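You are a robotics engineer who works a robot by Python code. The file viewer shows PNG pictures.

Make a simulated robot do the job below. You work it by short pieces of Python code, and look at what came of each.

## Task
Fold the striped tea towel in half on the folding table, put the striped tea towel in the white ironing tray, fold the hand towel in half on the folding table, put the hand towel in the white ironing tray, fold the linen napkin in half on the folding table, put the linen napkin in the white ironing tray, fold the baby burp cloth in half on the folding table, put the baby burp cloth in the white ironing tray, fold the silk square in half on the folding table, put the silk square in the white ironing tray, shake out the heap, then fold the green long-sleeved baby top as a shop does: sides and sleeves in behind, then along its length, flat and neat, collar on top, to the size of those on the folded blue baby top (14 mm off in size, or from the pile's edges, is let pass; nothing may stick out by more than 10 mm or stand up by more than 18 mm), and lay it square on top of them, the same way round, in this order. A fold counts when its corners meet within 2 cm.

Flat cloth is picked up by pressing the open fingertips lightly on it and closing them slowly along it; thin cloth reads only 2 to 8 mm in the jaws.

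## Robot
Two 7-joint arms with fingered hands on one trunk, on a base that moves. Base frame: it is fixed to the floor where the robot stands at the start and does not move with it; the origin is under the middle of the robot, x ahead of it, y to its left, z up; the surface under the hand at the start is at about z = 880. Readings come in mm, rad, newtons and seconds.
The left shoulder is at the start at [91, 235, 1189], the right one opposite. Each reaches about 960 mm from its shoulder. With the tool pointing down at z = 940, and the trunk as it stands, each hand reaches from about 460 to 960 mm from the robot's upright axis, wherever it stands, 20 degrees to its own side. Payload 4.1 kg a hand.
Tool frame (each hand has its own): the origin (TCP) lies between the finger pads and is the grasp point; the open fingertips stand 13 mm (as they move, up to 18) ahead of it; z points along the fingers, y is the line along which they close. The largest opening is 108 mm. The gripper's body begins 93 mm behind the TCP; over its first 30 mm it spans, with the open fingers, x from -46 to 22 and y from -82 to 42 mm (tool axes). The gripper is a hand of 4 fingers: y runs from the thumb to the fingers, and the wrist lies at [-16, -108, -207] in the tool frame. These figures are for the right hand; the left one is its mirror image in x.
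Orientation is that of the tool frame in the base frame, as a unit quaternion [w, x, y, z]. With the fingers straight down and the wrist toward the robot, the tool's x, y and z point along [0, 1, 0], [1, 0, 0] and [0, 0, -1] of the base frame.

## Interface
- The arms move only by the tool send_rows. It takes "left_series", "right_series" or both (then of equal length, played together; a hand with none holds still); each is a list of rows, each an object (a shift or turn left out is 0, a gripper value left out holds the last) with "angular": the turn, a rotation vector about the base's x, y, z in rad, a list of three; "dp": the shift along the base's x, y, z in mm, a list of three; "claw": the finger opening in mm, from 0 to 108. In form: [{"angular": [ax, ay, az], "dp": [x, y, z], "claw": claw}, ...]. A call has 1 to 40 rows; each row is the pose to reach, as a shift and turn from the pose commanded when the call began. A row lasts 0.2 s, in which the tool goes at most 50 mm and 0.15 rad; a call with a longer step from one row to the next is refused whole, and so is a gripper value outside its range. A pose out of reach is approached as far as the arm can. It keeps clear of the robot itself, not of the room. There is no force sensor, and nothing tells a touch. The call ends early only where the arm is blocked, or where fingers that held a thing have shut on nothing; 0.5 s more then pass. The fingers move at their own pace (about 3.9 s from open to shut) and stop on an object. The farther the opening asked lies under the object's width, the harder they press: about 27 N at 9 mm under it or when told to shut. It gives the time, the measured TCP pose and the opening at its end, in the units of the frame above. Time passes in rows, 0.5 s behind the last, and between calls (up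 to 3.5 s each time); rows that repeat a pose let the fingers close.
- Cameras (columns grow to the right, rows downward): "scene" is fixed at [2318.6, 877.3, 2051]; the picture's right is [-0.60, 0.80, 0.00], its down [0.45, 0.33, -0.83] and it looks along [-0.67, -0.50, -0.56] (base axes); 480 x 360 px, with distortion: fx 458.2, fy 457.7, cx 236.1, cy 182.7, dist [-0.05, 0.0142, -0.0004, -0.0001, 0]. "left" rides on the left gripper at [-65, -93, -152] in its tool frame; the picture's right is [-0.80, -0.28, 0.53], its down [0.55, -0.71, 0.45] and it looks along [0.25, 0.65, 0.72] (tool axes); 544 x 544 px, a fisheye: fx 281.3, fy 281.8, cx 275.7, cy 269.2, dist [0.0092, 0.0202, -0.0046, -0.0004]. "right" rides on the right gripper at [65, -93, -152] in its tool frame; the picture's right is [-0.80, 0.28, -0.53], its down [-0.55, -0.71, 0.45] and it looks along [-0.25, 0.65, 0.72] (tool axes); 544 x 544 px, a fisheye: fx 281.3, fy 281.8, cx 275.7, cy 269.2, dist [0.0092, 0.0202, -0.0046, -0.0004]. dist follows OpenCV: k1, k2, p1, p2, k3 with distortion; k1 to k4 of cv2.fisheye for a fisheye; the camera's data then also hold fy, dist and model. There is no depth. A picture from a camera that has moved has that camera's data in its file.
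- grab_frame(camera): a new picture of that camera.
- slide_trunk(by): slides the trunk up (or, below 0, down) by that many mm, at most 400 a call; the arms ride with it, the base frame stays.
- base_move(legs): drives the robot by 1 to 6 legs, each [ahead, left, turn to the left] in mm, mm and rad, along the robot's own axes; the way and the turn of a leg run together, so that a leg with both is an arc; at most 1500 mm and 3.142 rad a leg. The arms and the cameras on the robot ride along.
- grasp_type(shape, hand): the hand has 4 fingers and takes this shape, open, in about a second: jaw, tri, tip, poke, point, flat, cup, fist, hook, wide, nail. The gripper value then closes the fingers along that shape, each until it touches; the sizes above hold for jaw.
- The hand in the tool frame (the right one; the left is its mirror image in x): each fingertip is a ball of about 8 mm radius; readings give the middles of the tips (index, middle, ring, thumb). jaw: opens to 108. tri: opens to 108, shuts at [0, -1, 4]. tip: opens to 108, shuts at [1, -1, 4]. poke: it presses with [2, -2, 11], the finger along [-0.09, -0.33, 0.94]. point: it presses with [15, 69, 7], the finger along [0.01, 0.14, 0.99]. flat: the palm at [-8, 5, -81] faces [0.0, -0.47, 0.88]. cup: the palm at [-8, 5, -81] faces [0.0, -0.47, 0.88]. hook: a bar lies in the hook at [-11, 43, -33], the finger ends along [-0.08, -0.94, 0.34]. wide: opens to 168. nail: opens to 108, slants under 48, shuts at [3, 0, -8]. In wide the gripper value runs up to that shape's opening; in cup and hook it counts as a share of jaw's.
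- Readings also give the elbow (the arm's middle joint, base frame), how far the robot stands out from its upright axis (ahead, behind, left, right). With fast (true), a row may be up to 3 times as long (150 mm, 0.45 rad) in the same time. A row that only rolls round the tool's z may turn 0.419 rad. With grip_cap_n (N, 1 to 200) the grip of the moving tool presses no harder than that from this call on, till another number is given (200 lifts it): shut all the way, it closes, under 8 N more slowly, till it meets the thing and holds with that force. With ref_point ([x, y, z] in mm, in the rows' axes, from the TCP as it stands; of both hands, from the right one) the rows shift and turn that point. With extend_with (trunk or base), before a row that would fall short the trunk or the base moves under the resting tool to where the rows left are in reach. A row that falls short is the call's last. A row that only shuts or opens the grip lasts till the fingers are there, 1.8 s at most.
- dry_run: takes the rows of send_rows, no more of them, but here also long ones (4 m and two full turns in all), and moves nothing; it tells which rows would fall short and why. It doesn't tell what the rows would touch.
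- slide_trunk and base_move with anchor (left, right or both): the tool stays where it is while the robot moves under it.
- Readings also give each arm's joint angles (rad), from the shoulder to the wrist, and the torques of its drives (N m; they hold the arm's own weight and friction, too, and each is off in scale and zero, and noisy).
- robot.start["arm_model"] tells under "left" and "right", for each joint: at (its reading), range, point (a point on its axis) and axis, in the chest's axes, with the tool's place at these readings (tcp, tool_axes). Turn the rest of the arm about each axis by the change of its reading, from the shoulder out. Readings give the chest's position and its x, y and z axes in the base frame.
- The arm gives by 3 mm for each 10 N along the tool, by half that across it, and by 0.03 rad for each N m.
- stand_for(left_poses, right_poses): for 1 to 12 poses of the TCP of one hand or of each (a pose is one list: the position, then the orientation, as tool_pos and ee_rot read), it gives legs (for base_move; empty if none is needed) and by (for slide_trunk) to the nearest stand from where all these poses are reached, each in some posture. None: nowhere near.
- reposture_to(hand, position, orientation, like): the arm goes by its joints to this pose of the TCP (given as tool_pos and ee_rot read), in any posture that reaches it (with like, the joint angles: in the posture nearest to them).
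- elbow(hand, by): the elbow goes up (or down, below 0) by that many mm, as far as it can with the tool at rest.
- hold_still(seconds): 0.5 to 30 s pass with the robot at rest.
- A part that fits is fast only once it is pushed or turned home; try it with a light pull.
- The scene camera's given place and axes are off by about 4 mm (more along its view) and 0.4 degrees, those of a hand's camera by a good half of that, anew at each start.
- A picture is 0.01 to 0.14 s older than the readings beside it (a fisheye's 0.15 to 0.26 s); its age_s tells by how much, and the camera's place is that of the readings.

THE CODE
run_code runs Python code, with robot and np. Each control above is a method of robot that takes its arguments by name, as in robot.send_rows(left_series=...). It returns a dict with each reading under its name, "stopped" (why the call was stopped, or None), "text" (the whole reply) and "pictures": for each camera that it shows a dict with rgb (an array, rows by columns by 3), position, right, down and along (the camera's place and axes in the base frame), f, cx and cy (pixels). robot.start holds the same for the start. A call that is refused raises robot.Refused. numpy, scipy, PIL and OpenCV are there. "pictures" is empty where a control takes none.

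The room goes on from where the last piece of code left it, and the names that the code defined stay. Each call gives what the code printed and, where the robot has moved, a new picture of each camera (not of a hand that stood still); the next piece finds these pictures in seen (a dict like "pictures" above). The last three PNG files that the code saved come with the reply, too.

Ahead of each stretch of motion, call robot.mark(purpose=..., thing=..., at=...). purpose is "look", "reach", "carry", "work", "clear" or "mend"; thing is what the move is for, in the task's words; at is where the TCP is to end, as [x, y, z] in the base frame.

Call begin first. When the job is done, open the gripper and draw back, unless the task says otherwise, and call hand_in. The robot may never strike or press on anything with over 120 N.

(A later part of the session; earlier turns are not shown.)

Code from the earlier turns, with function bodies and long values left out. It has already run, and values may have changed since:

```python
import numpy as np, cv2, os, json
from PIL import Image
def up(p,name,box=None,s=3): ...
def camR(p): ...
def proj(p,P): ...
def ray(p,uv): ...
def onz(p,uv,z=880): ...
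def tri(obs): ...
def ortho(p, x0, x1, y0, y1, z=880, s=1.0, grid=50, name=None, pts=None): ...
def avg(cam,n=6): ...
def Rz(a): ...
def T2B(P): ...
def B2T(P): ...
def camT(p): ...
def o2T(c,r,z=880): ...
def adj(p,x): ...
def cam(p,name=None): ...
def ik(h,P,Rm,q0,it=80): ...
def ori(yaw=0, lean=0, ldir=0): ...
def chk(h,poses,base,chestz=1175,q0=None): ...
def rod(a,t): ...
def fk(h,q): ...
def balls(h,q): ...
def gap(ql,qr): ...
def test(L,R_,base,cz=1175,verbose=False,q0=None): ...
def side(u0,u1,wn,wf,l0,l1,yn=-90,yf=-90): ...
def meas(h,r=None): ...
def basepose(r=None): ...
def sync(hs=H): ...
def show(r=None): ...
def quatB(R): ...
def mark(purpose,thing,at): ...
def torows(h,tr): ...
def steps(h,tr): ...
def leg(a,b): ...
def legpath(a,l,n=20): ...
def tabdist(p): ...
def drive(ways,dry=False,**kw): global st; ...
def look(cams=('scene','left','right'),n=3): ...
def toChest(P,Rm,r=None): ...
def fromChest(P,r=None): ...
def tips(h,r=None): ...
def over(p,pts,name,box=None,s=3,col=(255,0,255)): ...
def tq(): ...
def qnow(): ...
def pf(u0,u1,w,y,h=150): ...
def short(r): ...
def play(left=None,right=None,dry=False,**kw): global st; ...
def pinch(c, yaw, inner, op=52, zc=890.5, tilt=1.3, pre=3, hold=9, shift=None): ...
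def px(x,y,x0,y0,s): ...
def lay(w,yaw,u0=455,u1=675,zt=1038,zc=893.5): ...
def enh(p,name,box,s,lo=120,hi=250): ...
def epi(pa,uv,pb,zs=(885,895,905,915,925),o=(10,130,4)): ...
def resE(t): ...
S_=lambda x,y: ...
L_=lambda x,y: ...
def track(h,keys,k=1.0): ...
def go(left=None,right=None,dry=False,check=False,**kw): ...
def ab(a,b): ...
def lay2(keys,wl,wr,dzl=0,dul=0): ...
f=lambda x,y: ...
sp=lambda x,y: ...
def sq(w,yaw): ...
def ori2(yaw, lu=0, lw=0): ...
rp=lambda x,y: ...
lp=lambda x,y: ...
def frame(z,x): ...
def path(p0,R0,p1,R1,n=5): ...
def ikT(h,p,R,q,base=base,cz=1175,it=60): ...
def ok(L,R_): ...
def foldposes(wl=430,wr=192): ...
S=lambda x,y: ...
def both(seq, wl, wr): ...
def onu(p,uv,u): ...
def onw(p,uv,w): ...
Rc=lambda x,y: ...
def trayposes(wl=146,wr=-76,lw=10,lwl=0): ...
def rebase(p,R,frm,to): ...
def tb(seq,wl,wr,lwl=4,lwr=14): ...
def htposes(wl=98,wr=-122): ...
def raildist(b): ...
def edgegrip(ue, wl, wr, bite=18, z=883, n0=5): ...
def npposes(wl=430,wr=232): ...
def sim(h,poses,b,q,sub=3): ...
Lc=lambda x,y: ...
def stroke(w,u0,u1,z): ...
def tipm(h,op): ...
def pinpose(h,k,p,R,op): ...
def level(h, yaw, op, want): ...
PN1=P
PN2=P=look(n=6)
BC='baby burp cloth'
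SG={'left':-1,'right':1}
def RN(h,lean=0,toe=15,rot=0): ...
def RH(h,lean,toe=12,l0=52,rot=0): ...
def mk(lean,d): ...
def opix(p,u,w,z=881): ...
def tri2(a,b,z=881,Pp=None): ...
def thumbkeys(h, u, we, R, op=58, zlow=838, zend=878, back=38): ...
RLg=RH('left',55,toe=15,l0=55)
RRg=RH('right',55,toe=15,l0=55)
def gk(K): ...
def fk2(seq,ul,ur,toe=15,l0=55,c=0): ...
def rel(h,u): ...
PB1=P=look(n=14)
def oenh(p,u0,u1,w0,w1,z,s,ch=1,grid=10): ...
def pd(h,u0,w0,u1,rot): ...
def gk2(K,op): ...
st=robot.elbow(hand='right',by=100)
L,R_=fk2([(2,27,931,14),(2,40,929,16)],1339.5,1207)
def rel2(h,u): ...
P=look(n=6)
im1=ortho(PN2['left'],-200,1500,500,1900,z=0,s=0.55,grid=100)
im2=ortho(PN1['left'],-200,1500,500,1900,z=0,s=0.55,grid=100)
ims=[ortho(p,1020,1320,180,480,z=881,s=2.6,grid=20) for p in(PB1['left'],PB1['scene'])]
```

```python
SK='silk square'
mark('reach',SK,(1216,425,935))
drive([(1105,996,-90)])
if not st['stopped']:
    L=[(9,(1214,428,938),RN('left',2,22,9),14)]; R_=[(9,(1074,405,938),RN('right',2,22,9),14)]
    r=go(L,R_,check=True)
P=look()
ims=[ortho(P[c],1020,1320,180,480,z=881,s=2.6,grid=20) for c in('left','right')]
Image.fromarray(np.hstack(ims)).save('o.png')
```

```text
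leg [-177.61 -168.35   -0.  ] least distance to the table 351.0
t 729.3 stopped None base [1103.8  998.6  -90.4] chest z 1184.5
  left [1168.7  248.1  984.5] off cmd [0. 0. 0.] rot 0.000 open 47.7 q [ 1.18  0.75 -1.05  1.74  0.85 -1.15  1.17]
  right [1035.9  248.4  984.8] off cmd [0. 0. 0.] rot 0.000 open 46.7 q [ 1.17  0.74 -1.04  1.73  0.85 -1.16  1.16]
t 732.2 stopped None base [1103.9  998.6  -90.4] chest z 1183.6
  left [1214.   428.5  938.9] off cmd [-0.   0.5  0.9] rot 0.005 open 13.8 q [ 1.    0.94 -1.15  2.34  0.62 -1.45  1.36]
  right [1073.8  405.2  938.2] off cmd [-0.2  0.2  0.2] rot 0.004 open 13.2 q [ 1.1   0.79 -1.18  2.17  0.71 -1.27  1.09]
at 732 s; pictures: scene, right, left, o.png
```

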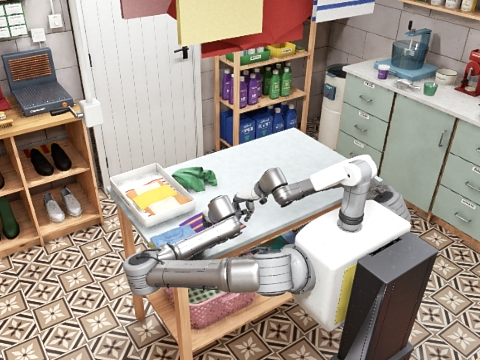

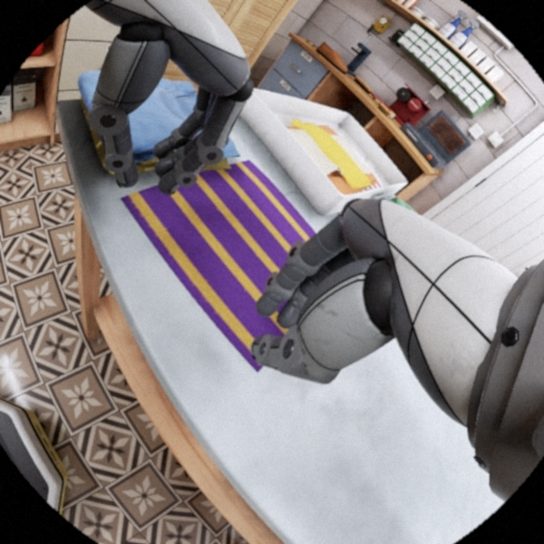

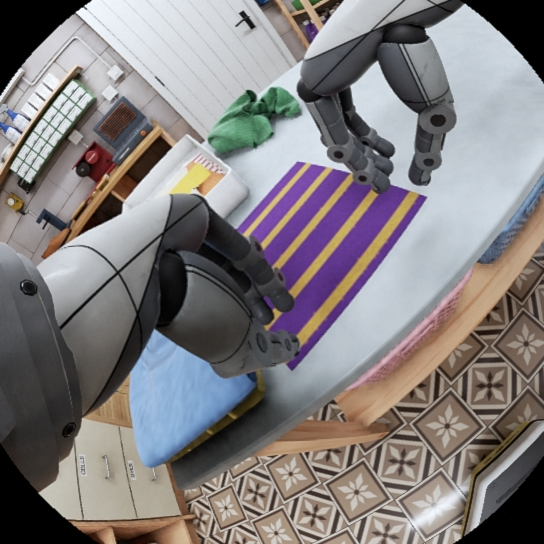

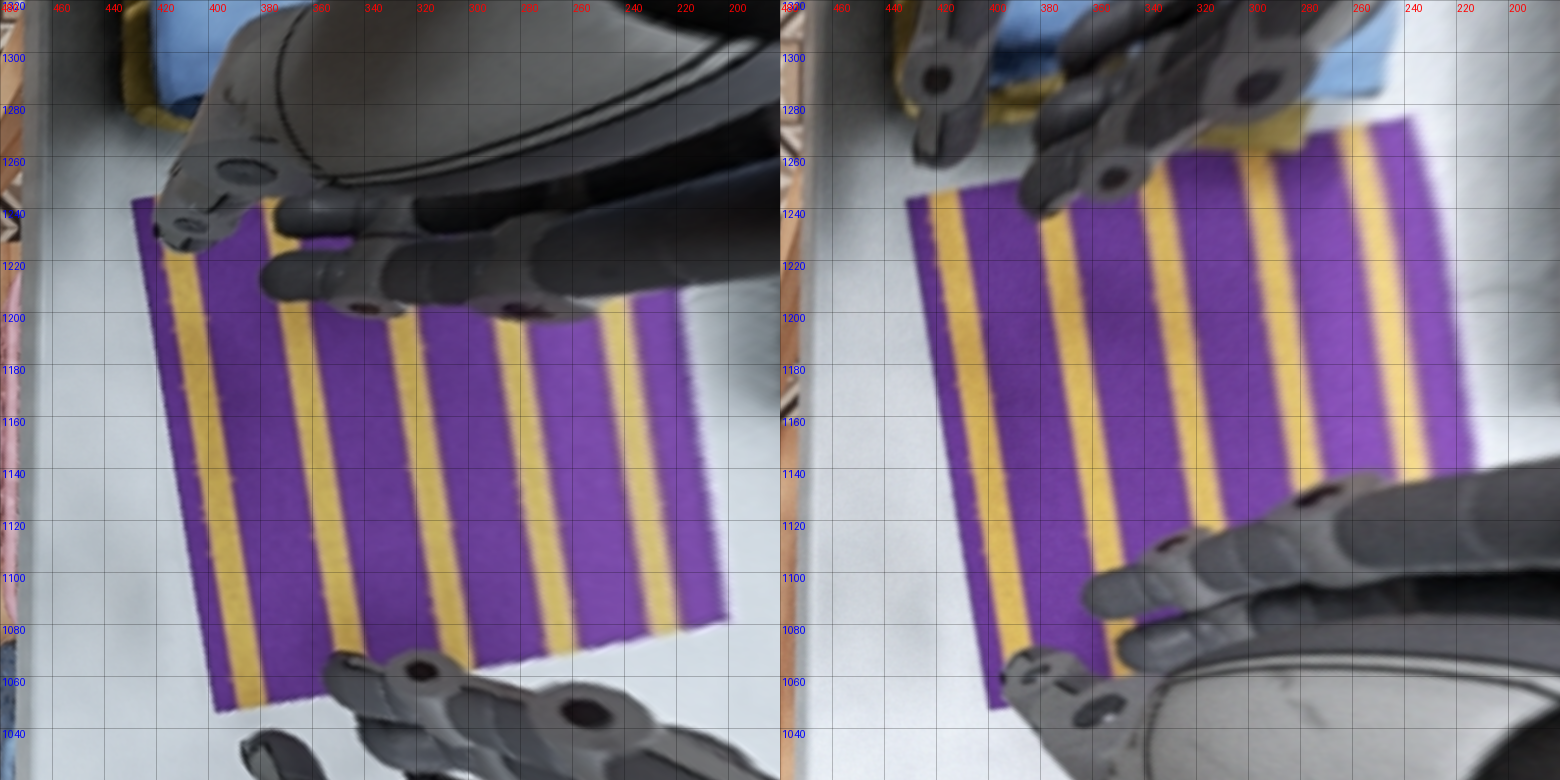

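```python
z=891
def cl(c,rot,lat,d):
    a=np.radians(rot); return np.array(c)+lat*np.array([np.cos(a),np.sin(a)])+d*np.array([np.sin(a),-np.cos(a)])
ways=[((1145,414.5),9.2),((1133,424),5.5),((1108,476),0),((1105,490.5),0)]
def dk(h,lat):
    p=[cl(c,r,lat,26) for c,r in ways]; Rr=[RN(h,2,22,r) for c,r in ways]
    return [(3,(p[0][0],p[0][1]+2,903),Rr[0],14),(2,(*p[0],z),None,14),(1,None,None,14),(2,(*p[1],z),Rr[1],14),(4,(*p[2],z),Rr[2],14),(2,(*p[3],z),Rr[3],14),(1,None,None,14),(3,(p[3][0],p[3][1]+4,922),None,18)]
mark('work',SK,(1174,464.5,891))
r=go(dk('left',69),dk('right',-73),check=True)
P=look()
ims=[ortho(P[c],980,1240,260,530,z=881,s=2.8,grid=20) for c in('left','right')]
Image.fromarray(np.hstack(ims)).save('o.png')
up(P['left'],'l.png',(220,130,480,400),4); up(P['right'],'r.png',(80,140,340,410),4)
```

```text
t 736.3 stopped None base [1103.9  998.6  -90.4] chest z 1183.9
  left [1173.3  469.1  922. ] off cmd [-0.7  0.6  0. ] rot 0.001 open 15.4 q [ 0.99  0.88 -1.22  2.4   0.55 -1.44  1.32]
  right [1032.   468.6  922. ] off cmd [-0.   0.1  0. ] rot 0.002 open 17.5 q [ 0.97  0.86 -1.19  2.4   0.55 -1.46  1.29]
at 736 s; pictures: scene, right, left, o.png, l.png, r.png
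```

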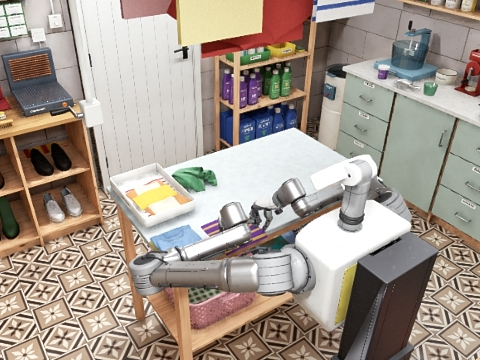

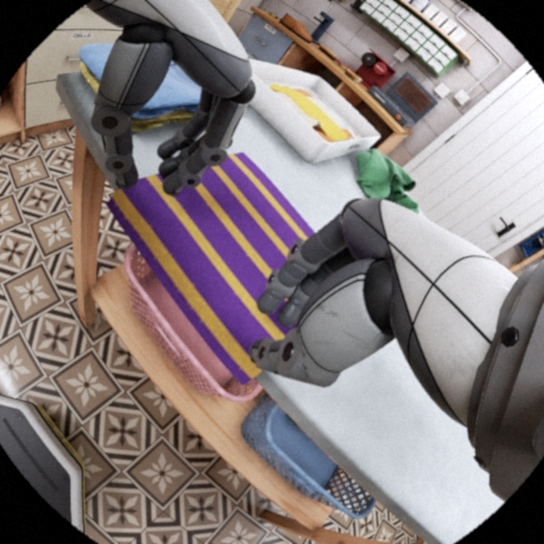

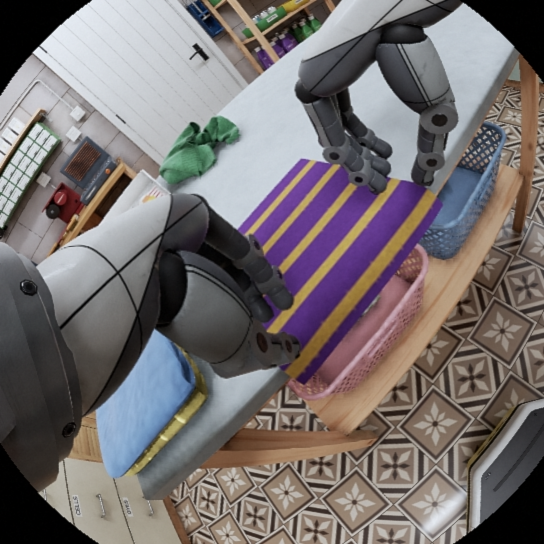

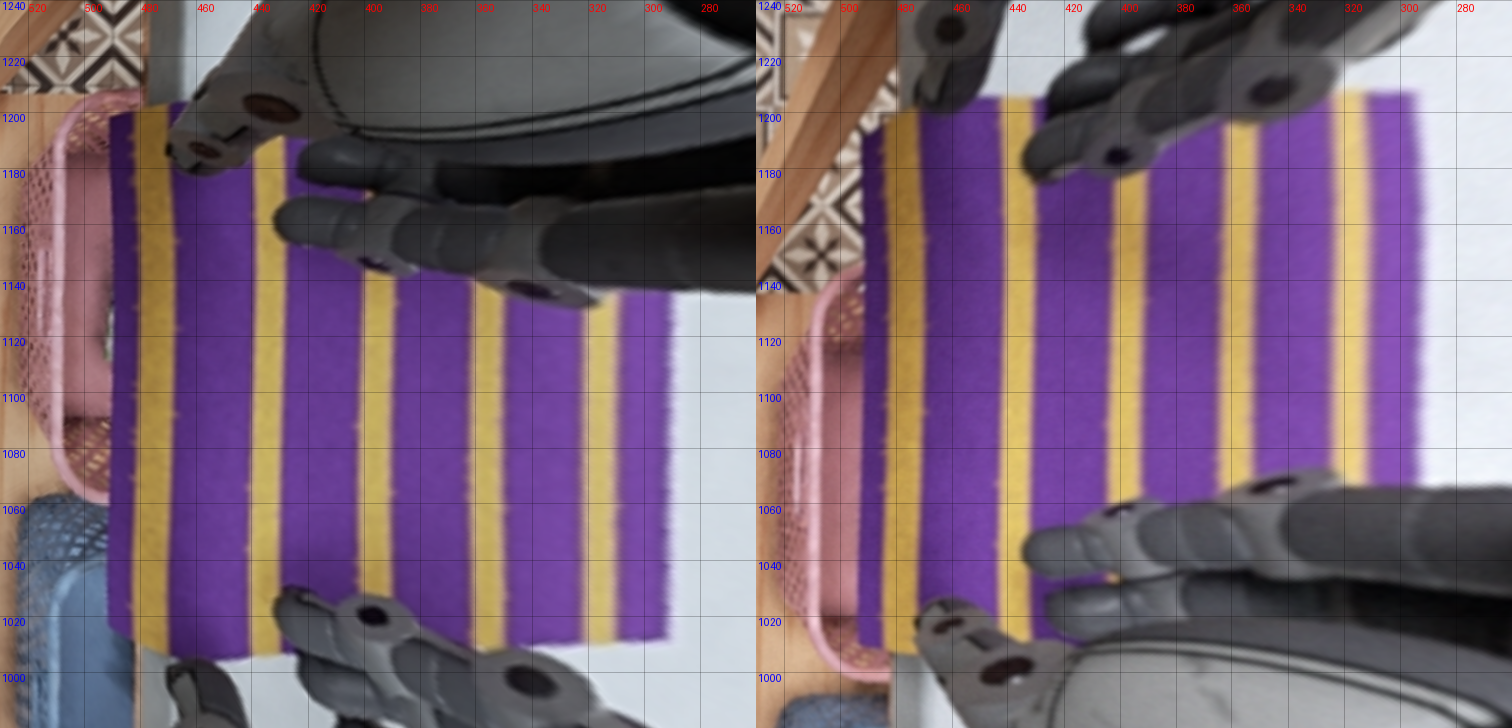

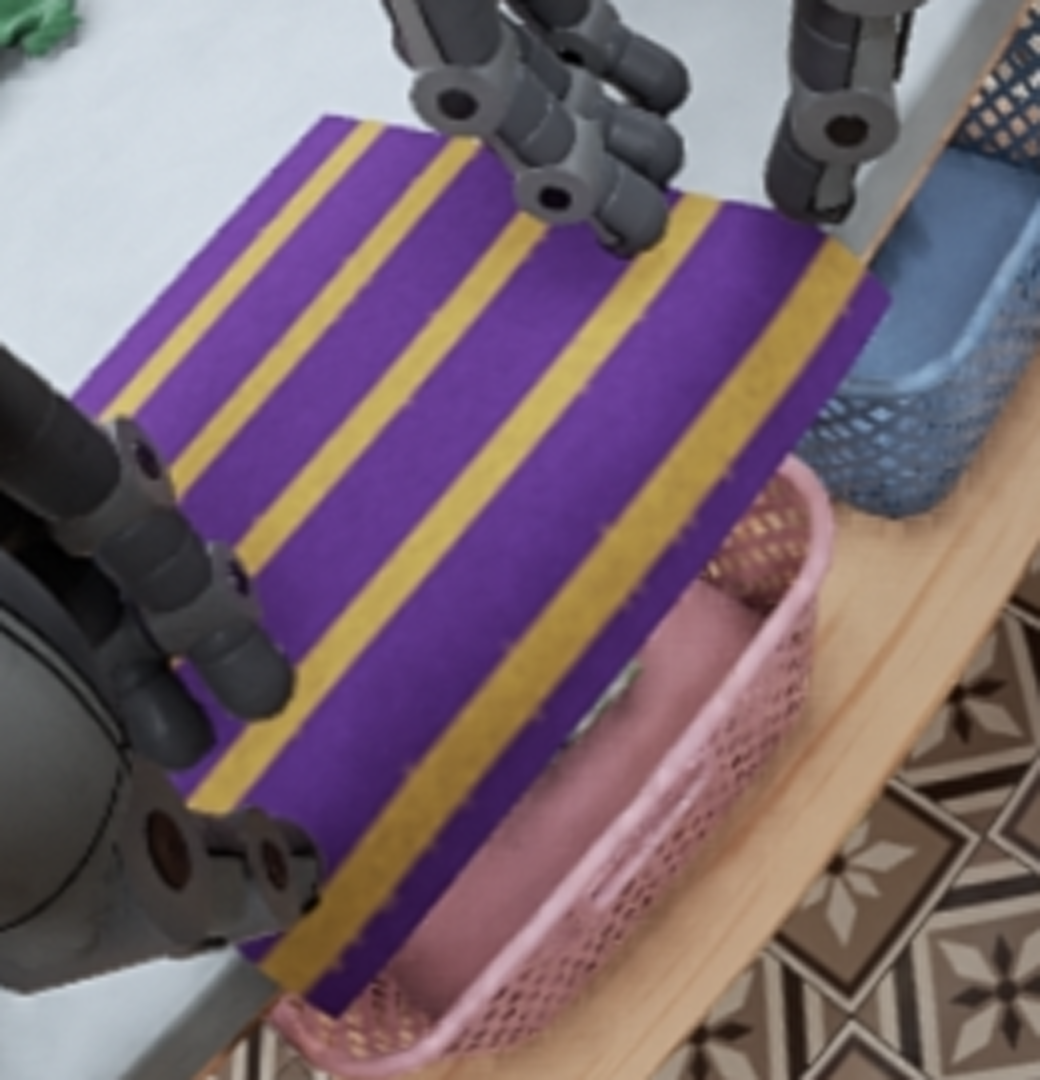

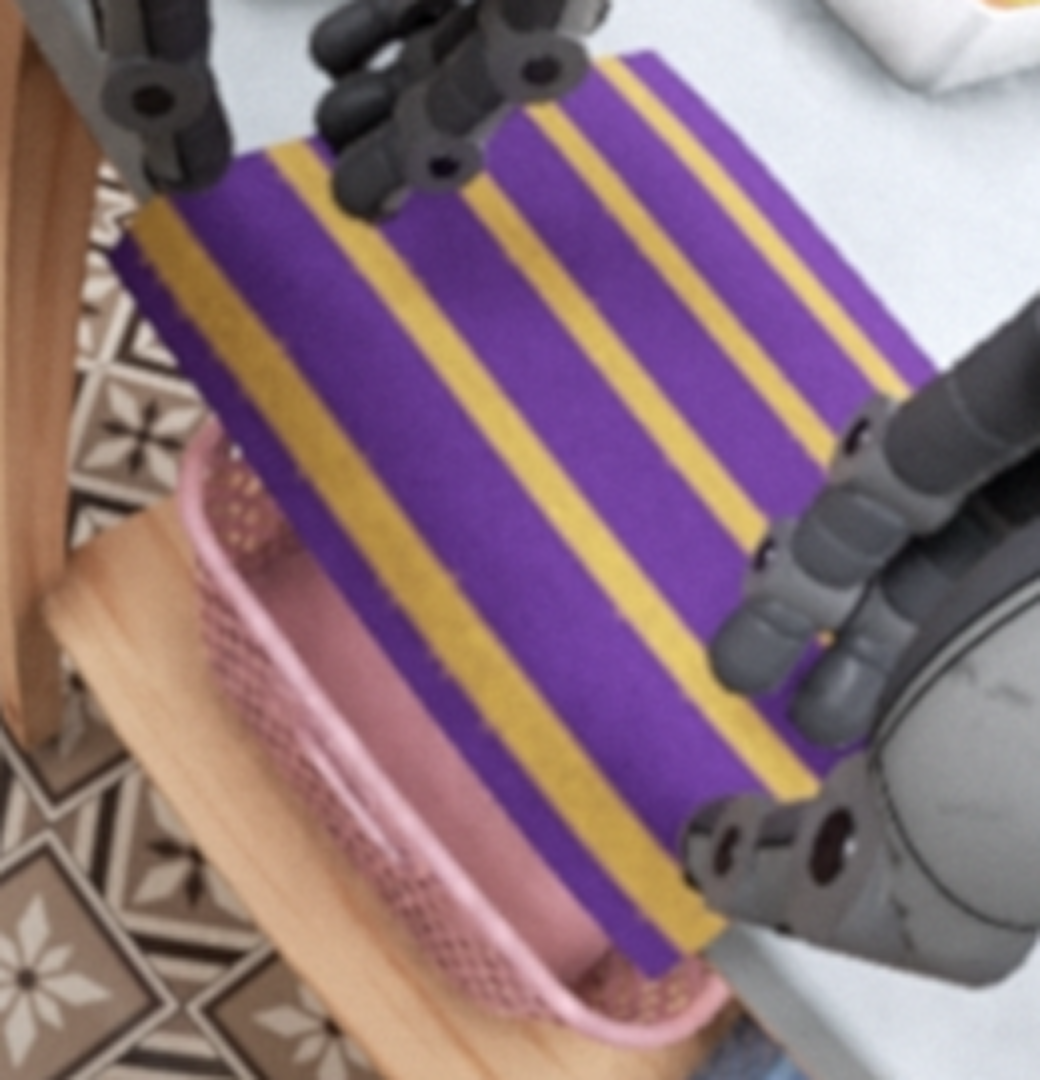

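```python
print(tri2((1198,491),(1194,493)),tri2((1016,491),(1009,493)))
KL=thumbkeys('left',1180,469,RLg,op=48,zlow=848,zend=877,back=34); KR=thumbkeys('right',1028,469,RRg,op=48,zlow=848,zend=877,back=34)
def sw(h,K,R,op): return [(5,K[0][0]+[0,8,26],RH(h,34,toe=15,l0=55),op-6),(4,K[0][0],R,op)]
L=sw('left',KL,RLg,48); R_=sw('right',KR,RRg,48)
print(ok(L+gk2(KL,48),R_+gk2(KR,48)))
mark('reach',SK,KL[3][0])
r=go(L,R_,check=True)
P=look()
up(P['left'],'l.png',(150,130,520,430),3); up(P['right'],'r.png',(20,130,390,430),3)
print(np.round(tips('left'),1)); print(np.round(tips('right'),1))
```

```text
(array([1199.5,  488.7,  874.2]), [1.0, 1.0]) (array([1005.2,  484.4,  865.4]), [1.0, 1.0])
OK
t 738.6 stopped None base [1103.9  998.6  -90.4] chest z 1183.9
  left [1172.4  499.   876.3] off cmd [-1.   0.6  0.5] rot 0.003 open 46.5 q [ 0.48  0.79 -1.44  2.12 -1.12 -1.26  1.78]
  right [1034.7  499.2  876.3] off cmd [-0.   0.8  0.5] rot 0.004 open 45.7 q [ 0.46  0.78 -1.43  2.12 -1.12 -1.24  1.77]
[[1158.   481.4  899.4]
 [1177.1  475.9  899.8]
 [1194.   472.7  902.7]
 [1179.7  513.8  848.5]]
[[1047.9  481.1  899.9]
 [1030.6  474.6  899. ]
 [1012.4  473.5  902.9]
 [1028.   513.9  848.4]]
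at 739 s; pictures: scene, right, left, l.png, r.png
```

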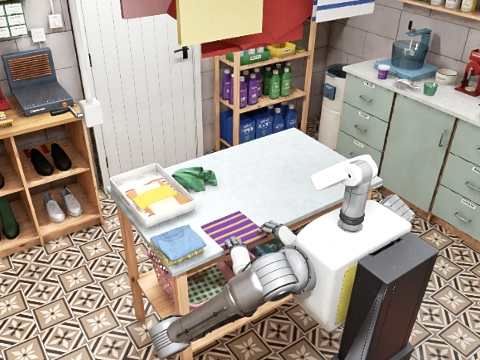

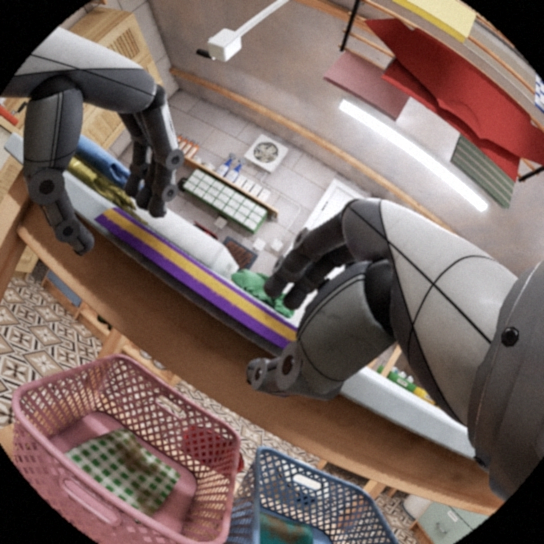

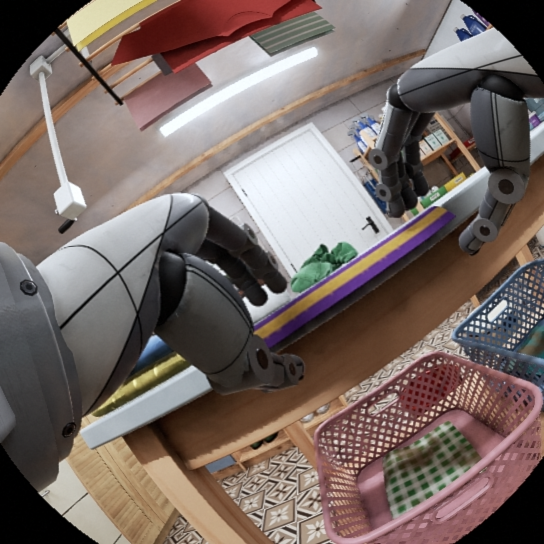

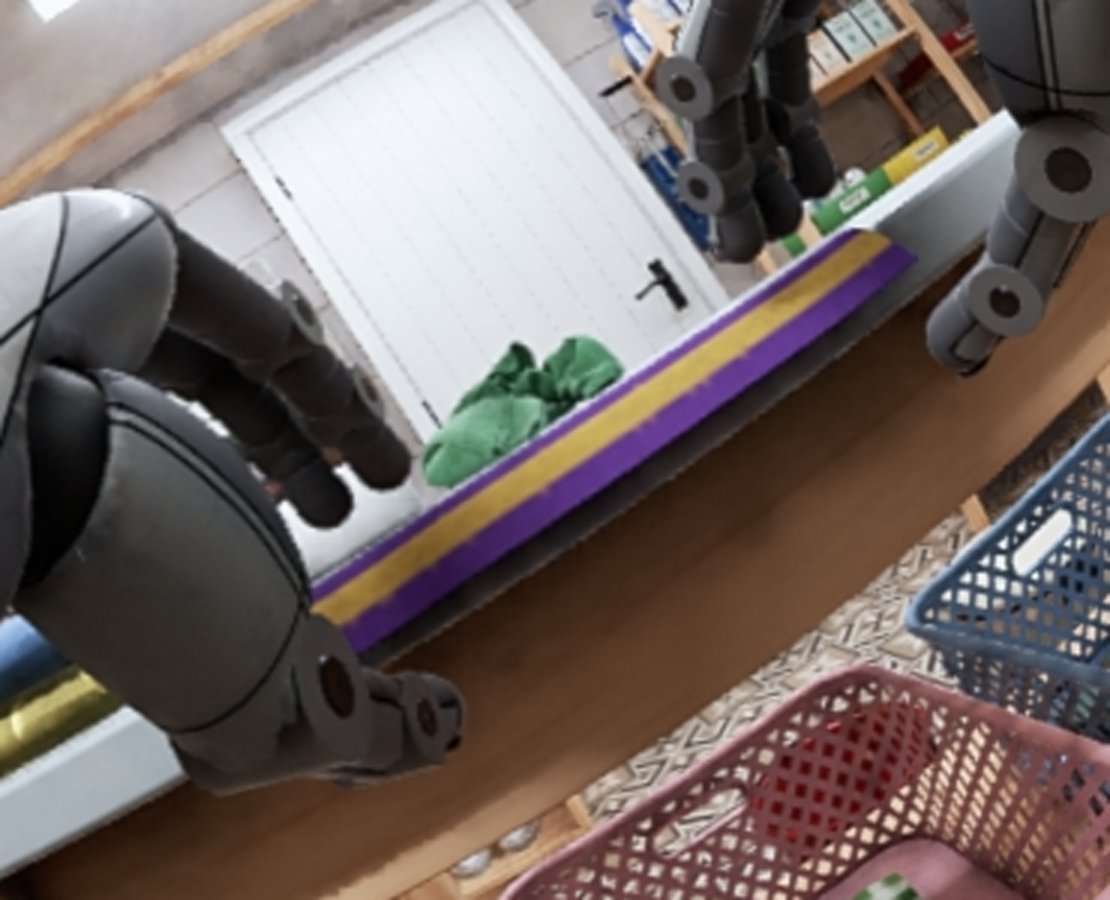

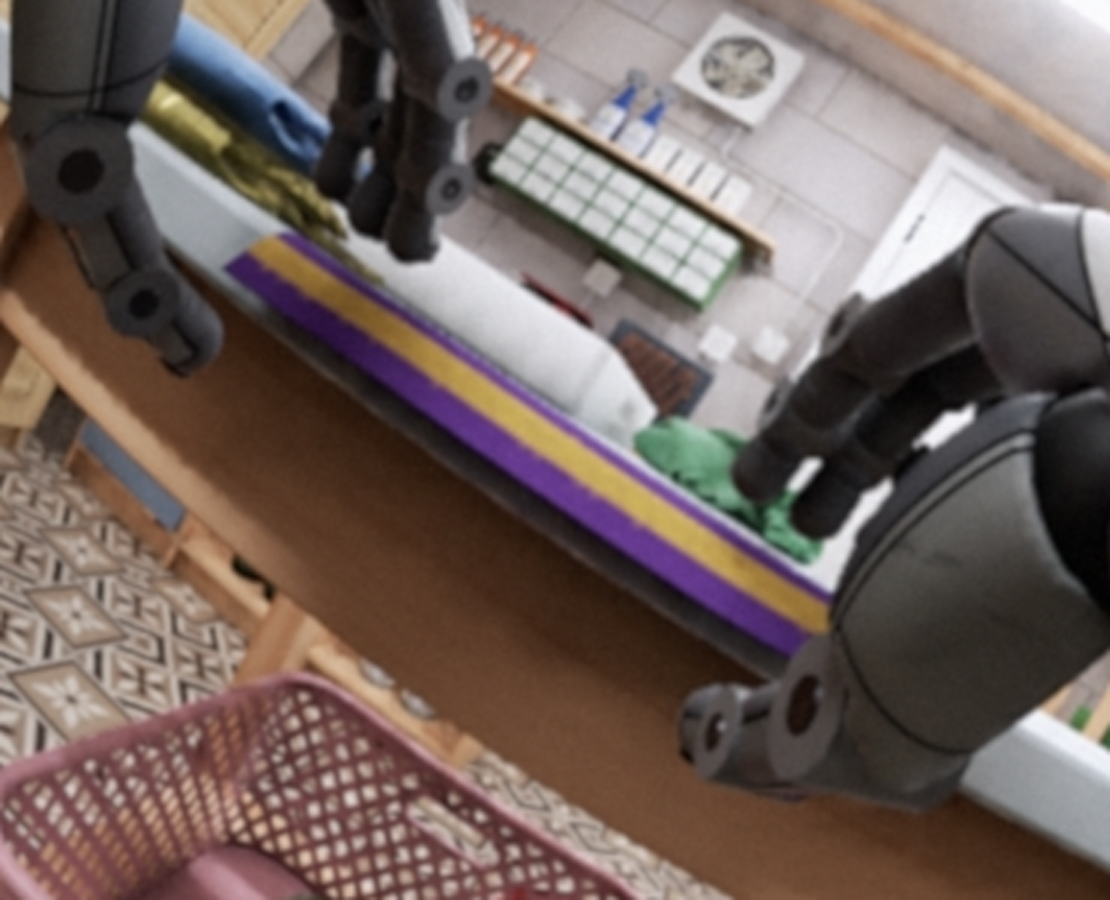

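```python
print(np.round(onw(P['left'],px(917,258,150,130,3),484),1),np.round(onw(P['right'],px(223,268,20,130,3),484),1))
print(np.round(onw(P['left'],px(355,652,150,130,3),484),1),np.round(onw(P['right'],px(790,657,20,130,3),484),1))
KL=thumbkeys('left',1180,467.5,RLg,op=48,zlow=848,zend=877); KR=thumbkeys('right',1028,468,RRg,op=48,zlow=848,zend=877)
def gk3(K,op): return [(3,K[1][0],None,op),(1,None,None,op),(3,K[2][0],None,op-16),(7,K[3][0],None,0),(3,None,None,0)]
mark('reach',SK,KL[3][0])
r=go(gk3(KL,48),gk3(KR,48),check=True,grip_cap_n=10)
P=look()
up(P['left'],'l.png',(150,130,520,430),3); up(P['right'],'r.png',(20,130,390,430),3)
print(np.round(tips('left'),1)); print(np.round(tips('right'),1))
```

```text
[1004.   484.   868.5] [1202.9  484.   865.5]
[1189.2  484.   867.2] [1017.8  484.   866.4]
t 744.1 stopped None base [1103.9  998.6  -90.4] chest z 1184.7
  left [1179.4  476.3  887.4] off cmd [-0.9  1.2  1.3] rot 0.003 open 0.0 q [ 0.52  0.82 -1.42  2.12 -1.07 -1.23  1.8 ]
  right [1028.3  476.5  887.9] off cmd [0.6 0.9 1.8] rot 0.002 open 0.0 q [ 0.5   0.8  -1.39  2.11 -1.07 -1.21  1.78]
[[1168.1  473.2  888. ]
 [1187.2  466.8  889.1]
 [1207.   469.2  887.2]
 [1178.9  477.2  878.5]]
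[[1039.5  474.4  888.3]
 [1021.9  466.9  887.5]
 [1001.2  468.5  887.4]
 [1028.7  478.1  878. ]]
at 744 s; pictures: scene, right, left, l.png, r.png
```

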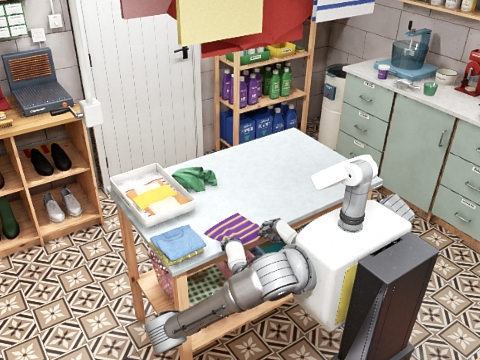

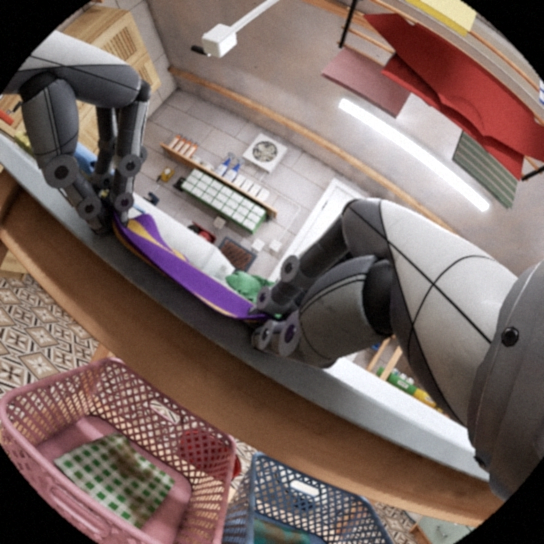

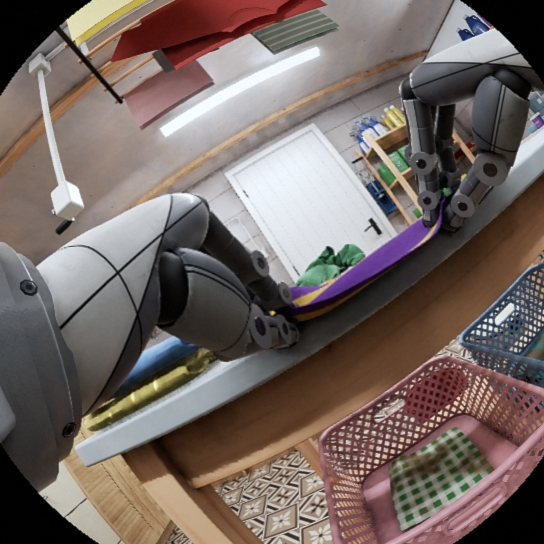

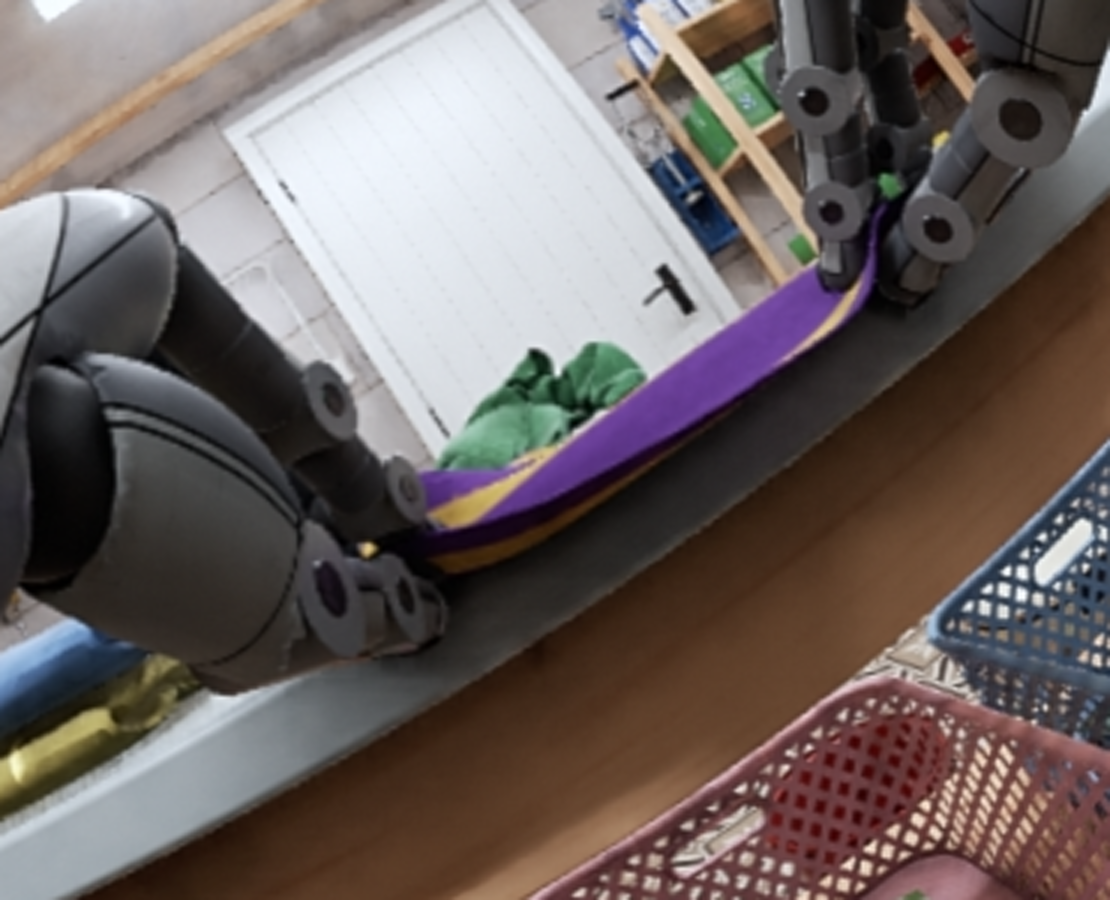

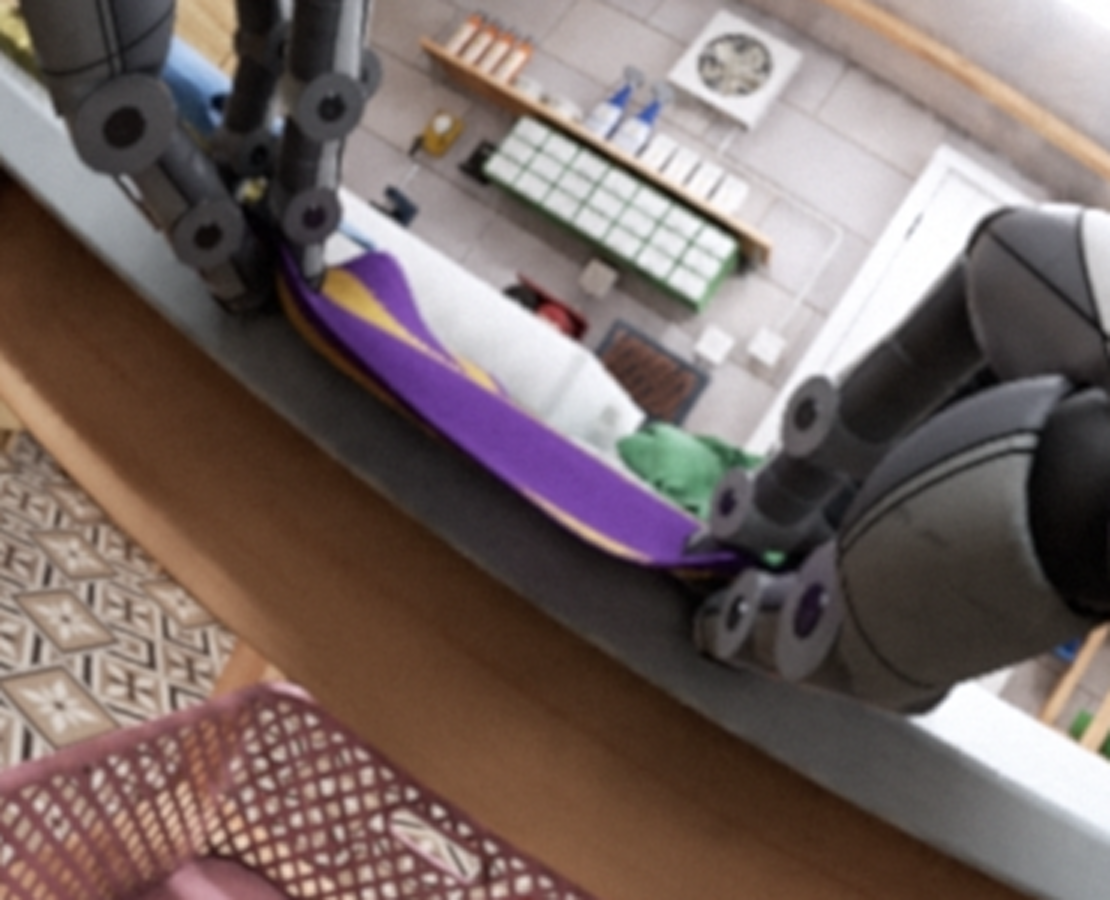

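```python
seq=[(2,482,900,52,1179.5,1028.5),(2,468,920,44,1179,1029.5),(3,430,950,28,1179,1031),(3,393,960,12,1179.5,1032),(3,360,938,0,1180,1033),(3,338,912,-10,1180.5,1034),(2,331,902,-13,1180.5,1034)]
L=[(n,(ul,w,z),RH('left',l,toe=15,l0=55),0) for n,w,z,l,ul,ur in seq]; R_=[(n,(ur,w,z),RH('right',l,toe=15,l0=55),0) for n,w,z,l,ul,ur in seq]
mark('work',SK,(1180.5,331,902))
r=go(L,R_,check=True)
P=look()
up(P['left'],'l.png',(150,100,520,470),3); up(P['right'],'r.png',(20,100,390,470),3)
ims=[ortho(P[c],980,1240,250,490,z=882,s=3,grid=20) for c in('left','right')]
Image.fromarray(np.hstack(ims)).save('o.png')
print(np.round(tips('left'),1)); print(np.round(tips('right'),1)); print(B2T(st['left_elbow']),B2T(st['right_elbow']))
```

```text
t 748.2 stopped None base [1103.9  998.6  -90.4] chest z 1184.0
  left [1179.5  331.6  903.2] off cmd [-1.   0.6  1.2] rot 0.004 open 0.0 q [ 1.1   0.81 -1.13  1.86  1.01 -1.19  1.24]
  right [1034.2  331.4  902.5] off cmd [0.2 0.4 0.5] rot 0.005 open 0.0 q [ 1.09  0.77 -1.1   1.84  1.   -1.22  1.22]
[[1168.1  329.6  899.9]
 [1187.3  326.4  895. ]
 [1207.1  329.   896.5]
 [1179.   338.9  901.8]]
[[1046.1  330.9  899.6]
 [1027.2  329.4  895.2]
 [1007.   328.7  894.9]
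 [1035.1  340.6  900.6]]
[1534.93252559  590.5591773  1106.        ] [ 680.16978398  589.27248786 1095.        ]
at 751 s; pictures: scene, right, left, l.png, r.png, o.png
```

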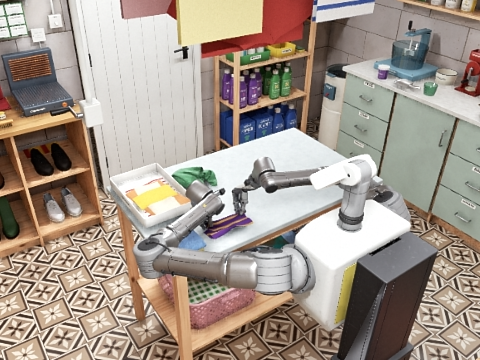

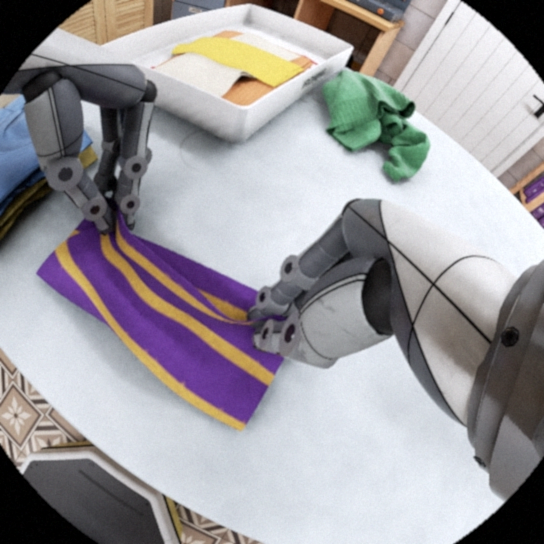

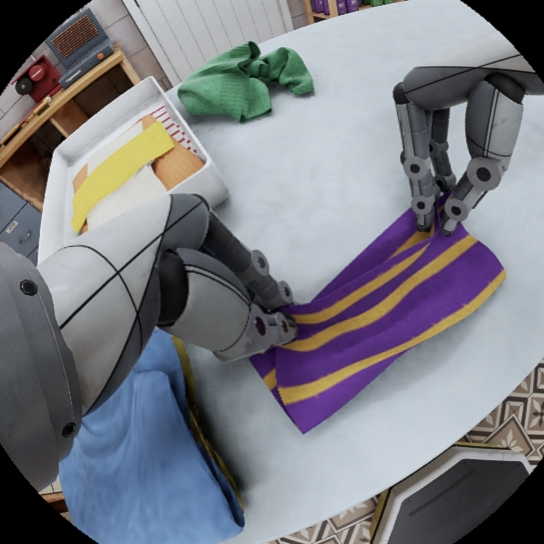

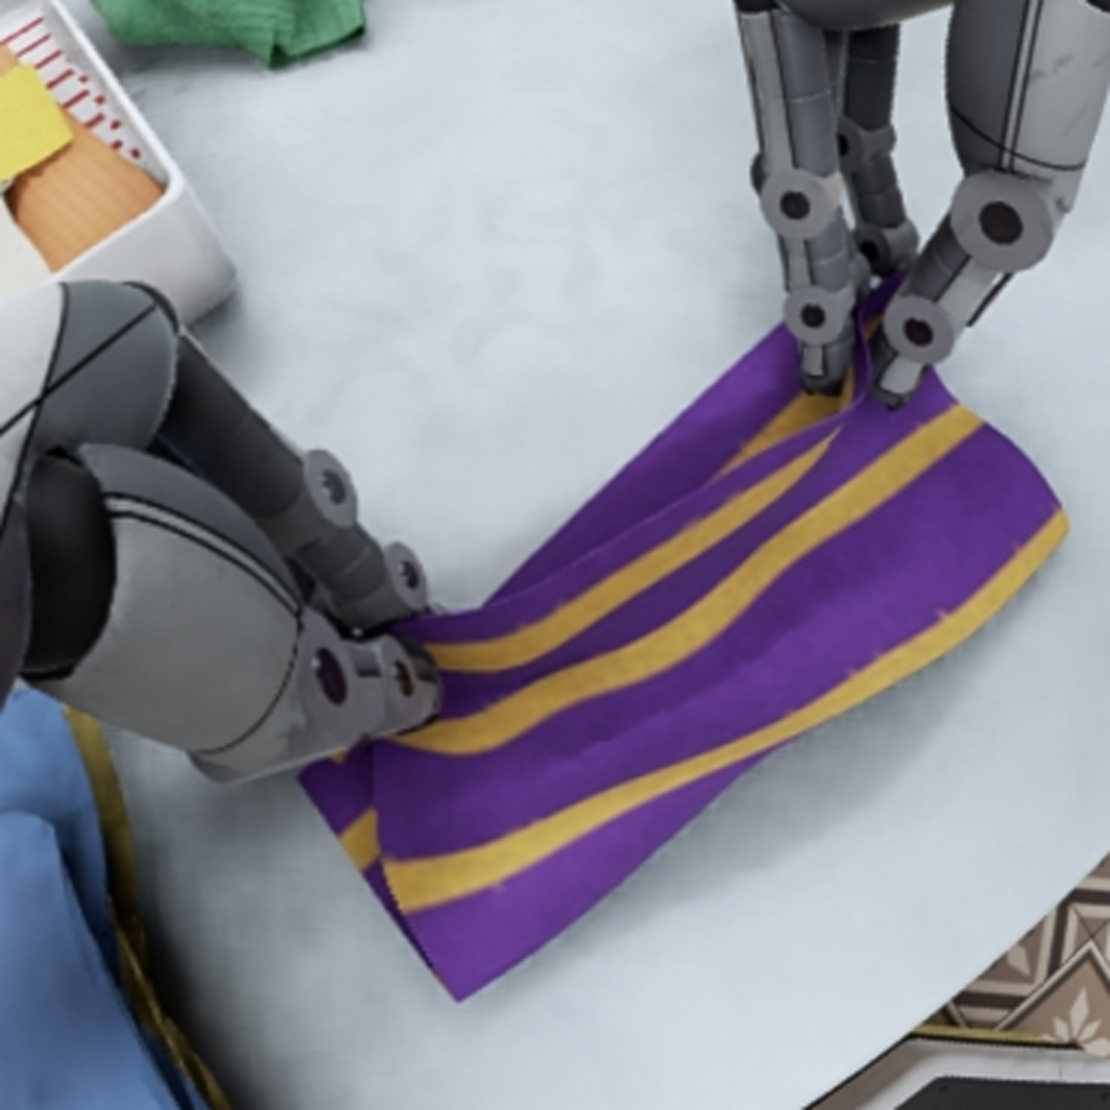

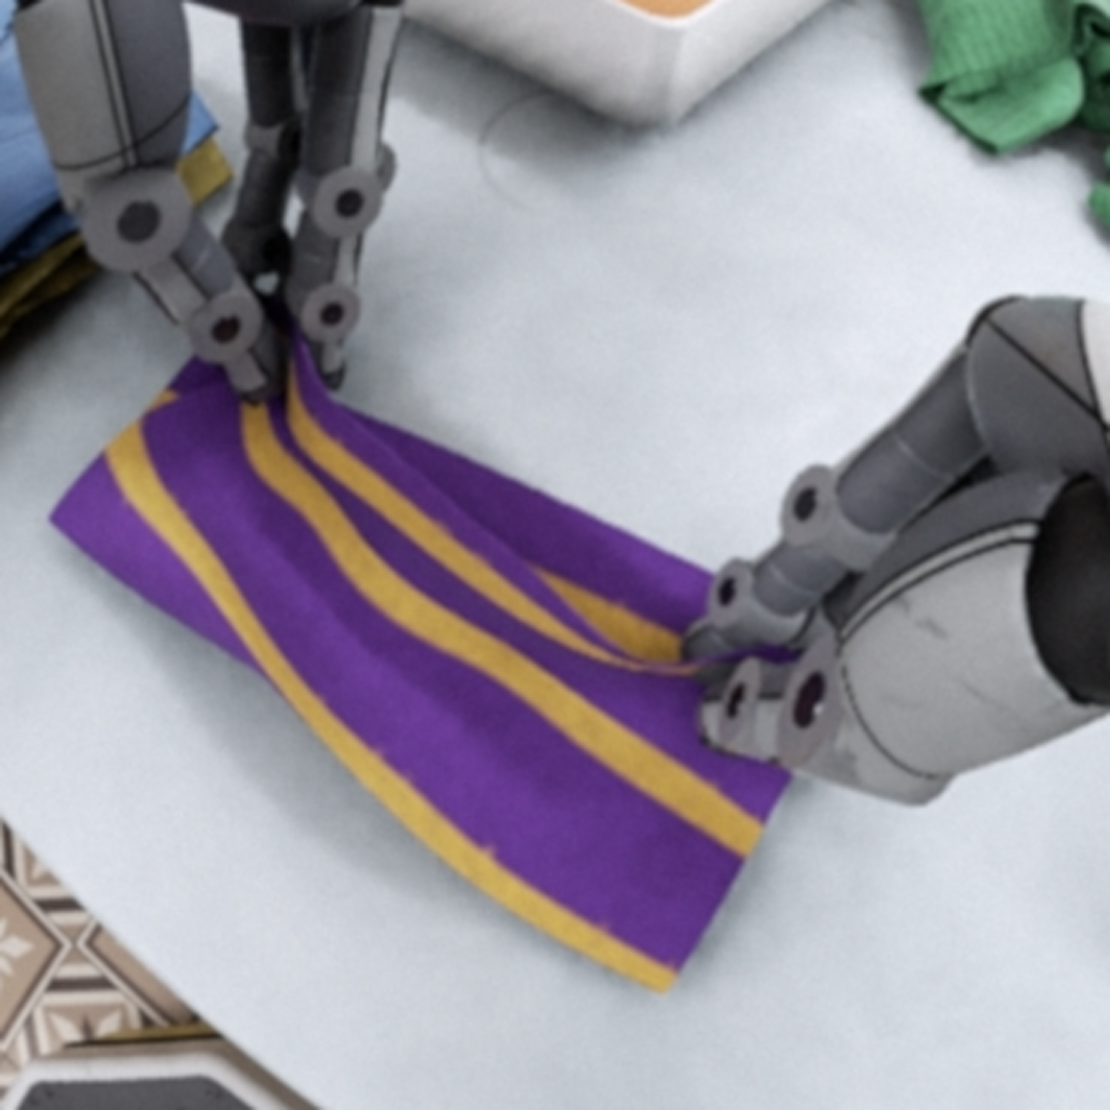

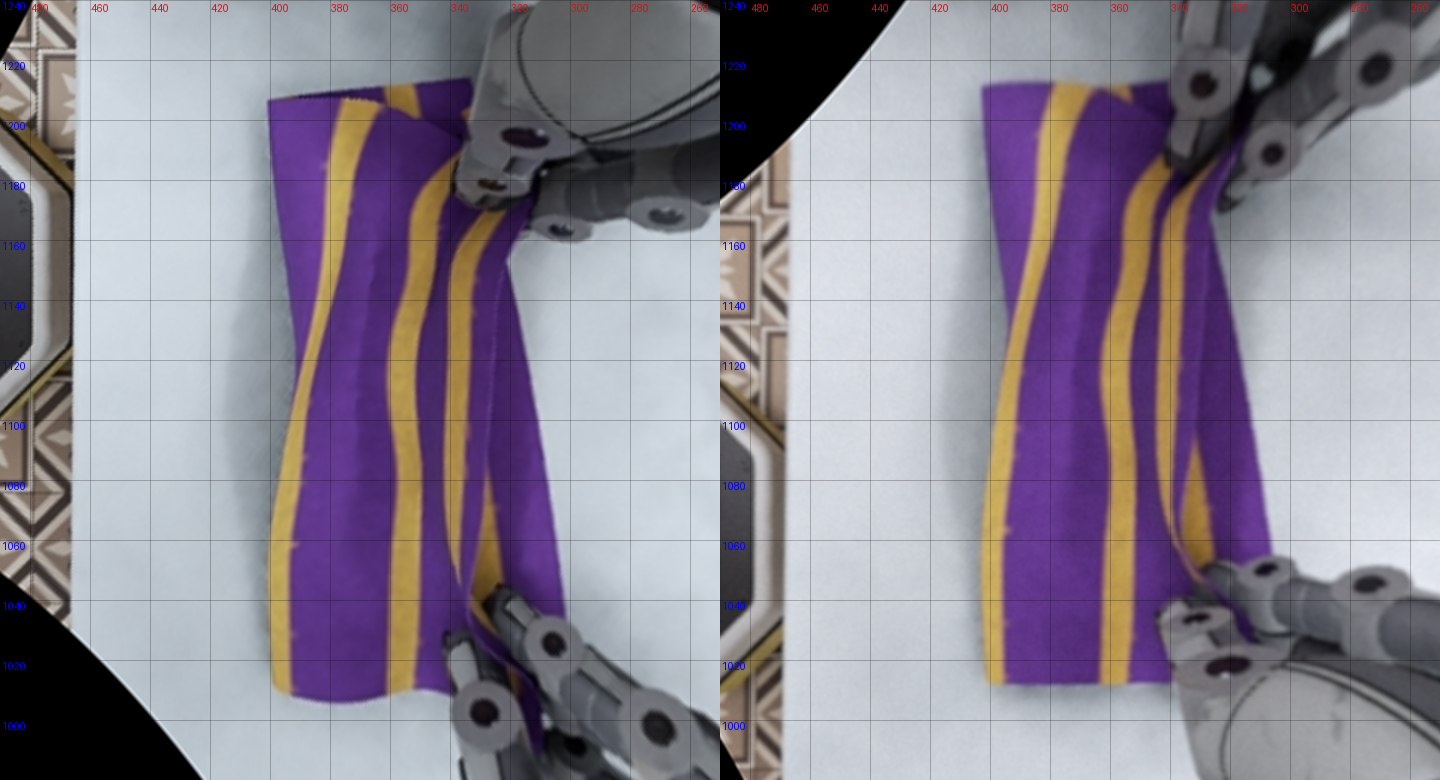

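```python
def fp(h,cc,rot,d,z,lean,lat=73):
    p=cl(cc,rot,-SG[h]*lat,d); return (p[0],p[1],z),RH(h,lean,toe=15,l0=55,rot=rot)
cc=(1097.8,413)
L=[(3,(1177,360,940),RH('left',-3,toe=15,l0=55,rot=4),0),(5,*fp('left',cc,10,-12,968,14),0)]
R_=[(3,(1032,352,936),RH('right',-3,toe=15,l0=55,rot=4),0),(5,*fp('right',cc,10,-12,968,14),0)]
mark('mend',SK,L[-1][1])
r=go(L,R_,check=True)
P=look()
up(P['left'],'l.png',(150,100,520,470),3); up(P['right'],'r.png',(20,100,390,470),3)
ims=[ortho(P[c],980,1240,250,490,z=882,s=3,grid=20) for c in('left','right')]
Image.fromarray(np.hstack(ims)).save('o.png')
```

```text
t 754.3 stopped None base [1103.9  998.6  -90.4] chest z 1183.7
  left [1166.5  438.2  968. ] off cmd [-1.1  0.7  0. ] rot 0.003 open 0.0 q [ 1.    0.83 -1.25  2.42  0.26 -1.62  1.74]
  right [1023.7  412.2  968.3] off cmd [-0.1  0.1  0.3] rot 0.005 open 0.0 q [ 0.9   0.96 -1.08  2.34  0.43 -1.16  1.34]
at 757 s; pictures: scene, right, left, l.png, r.png, o.png
```

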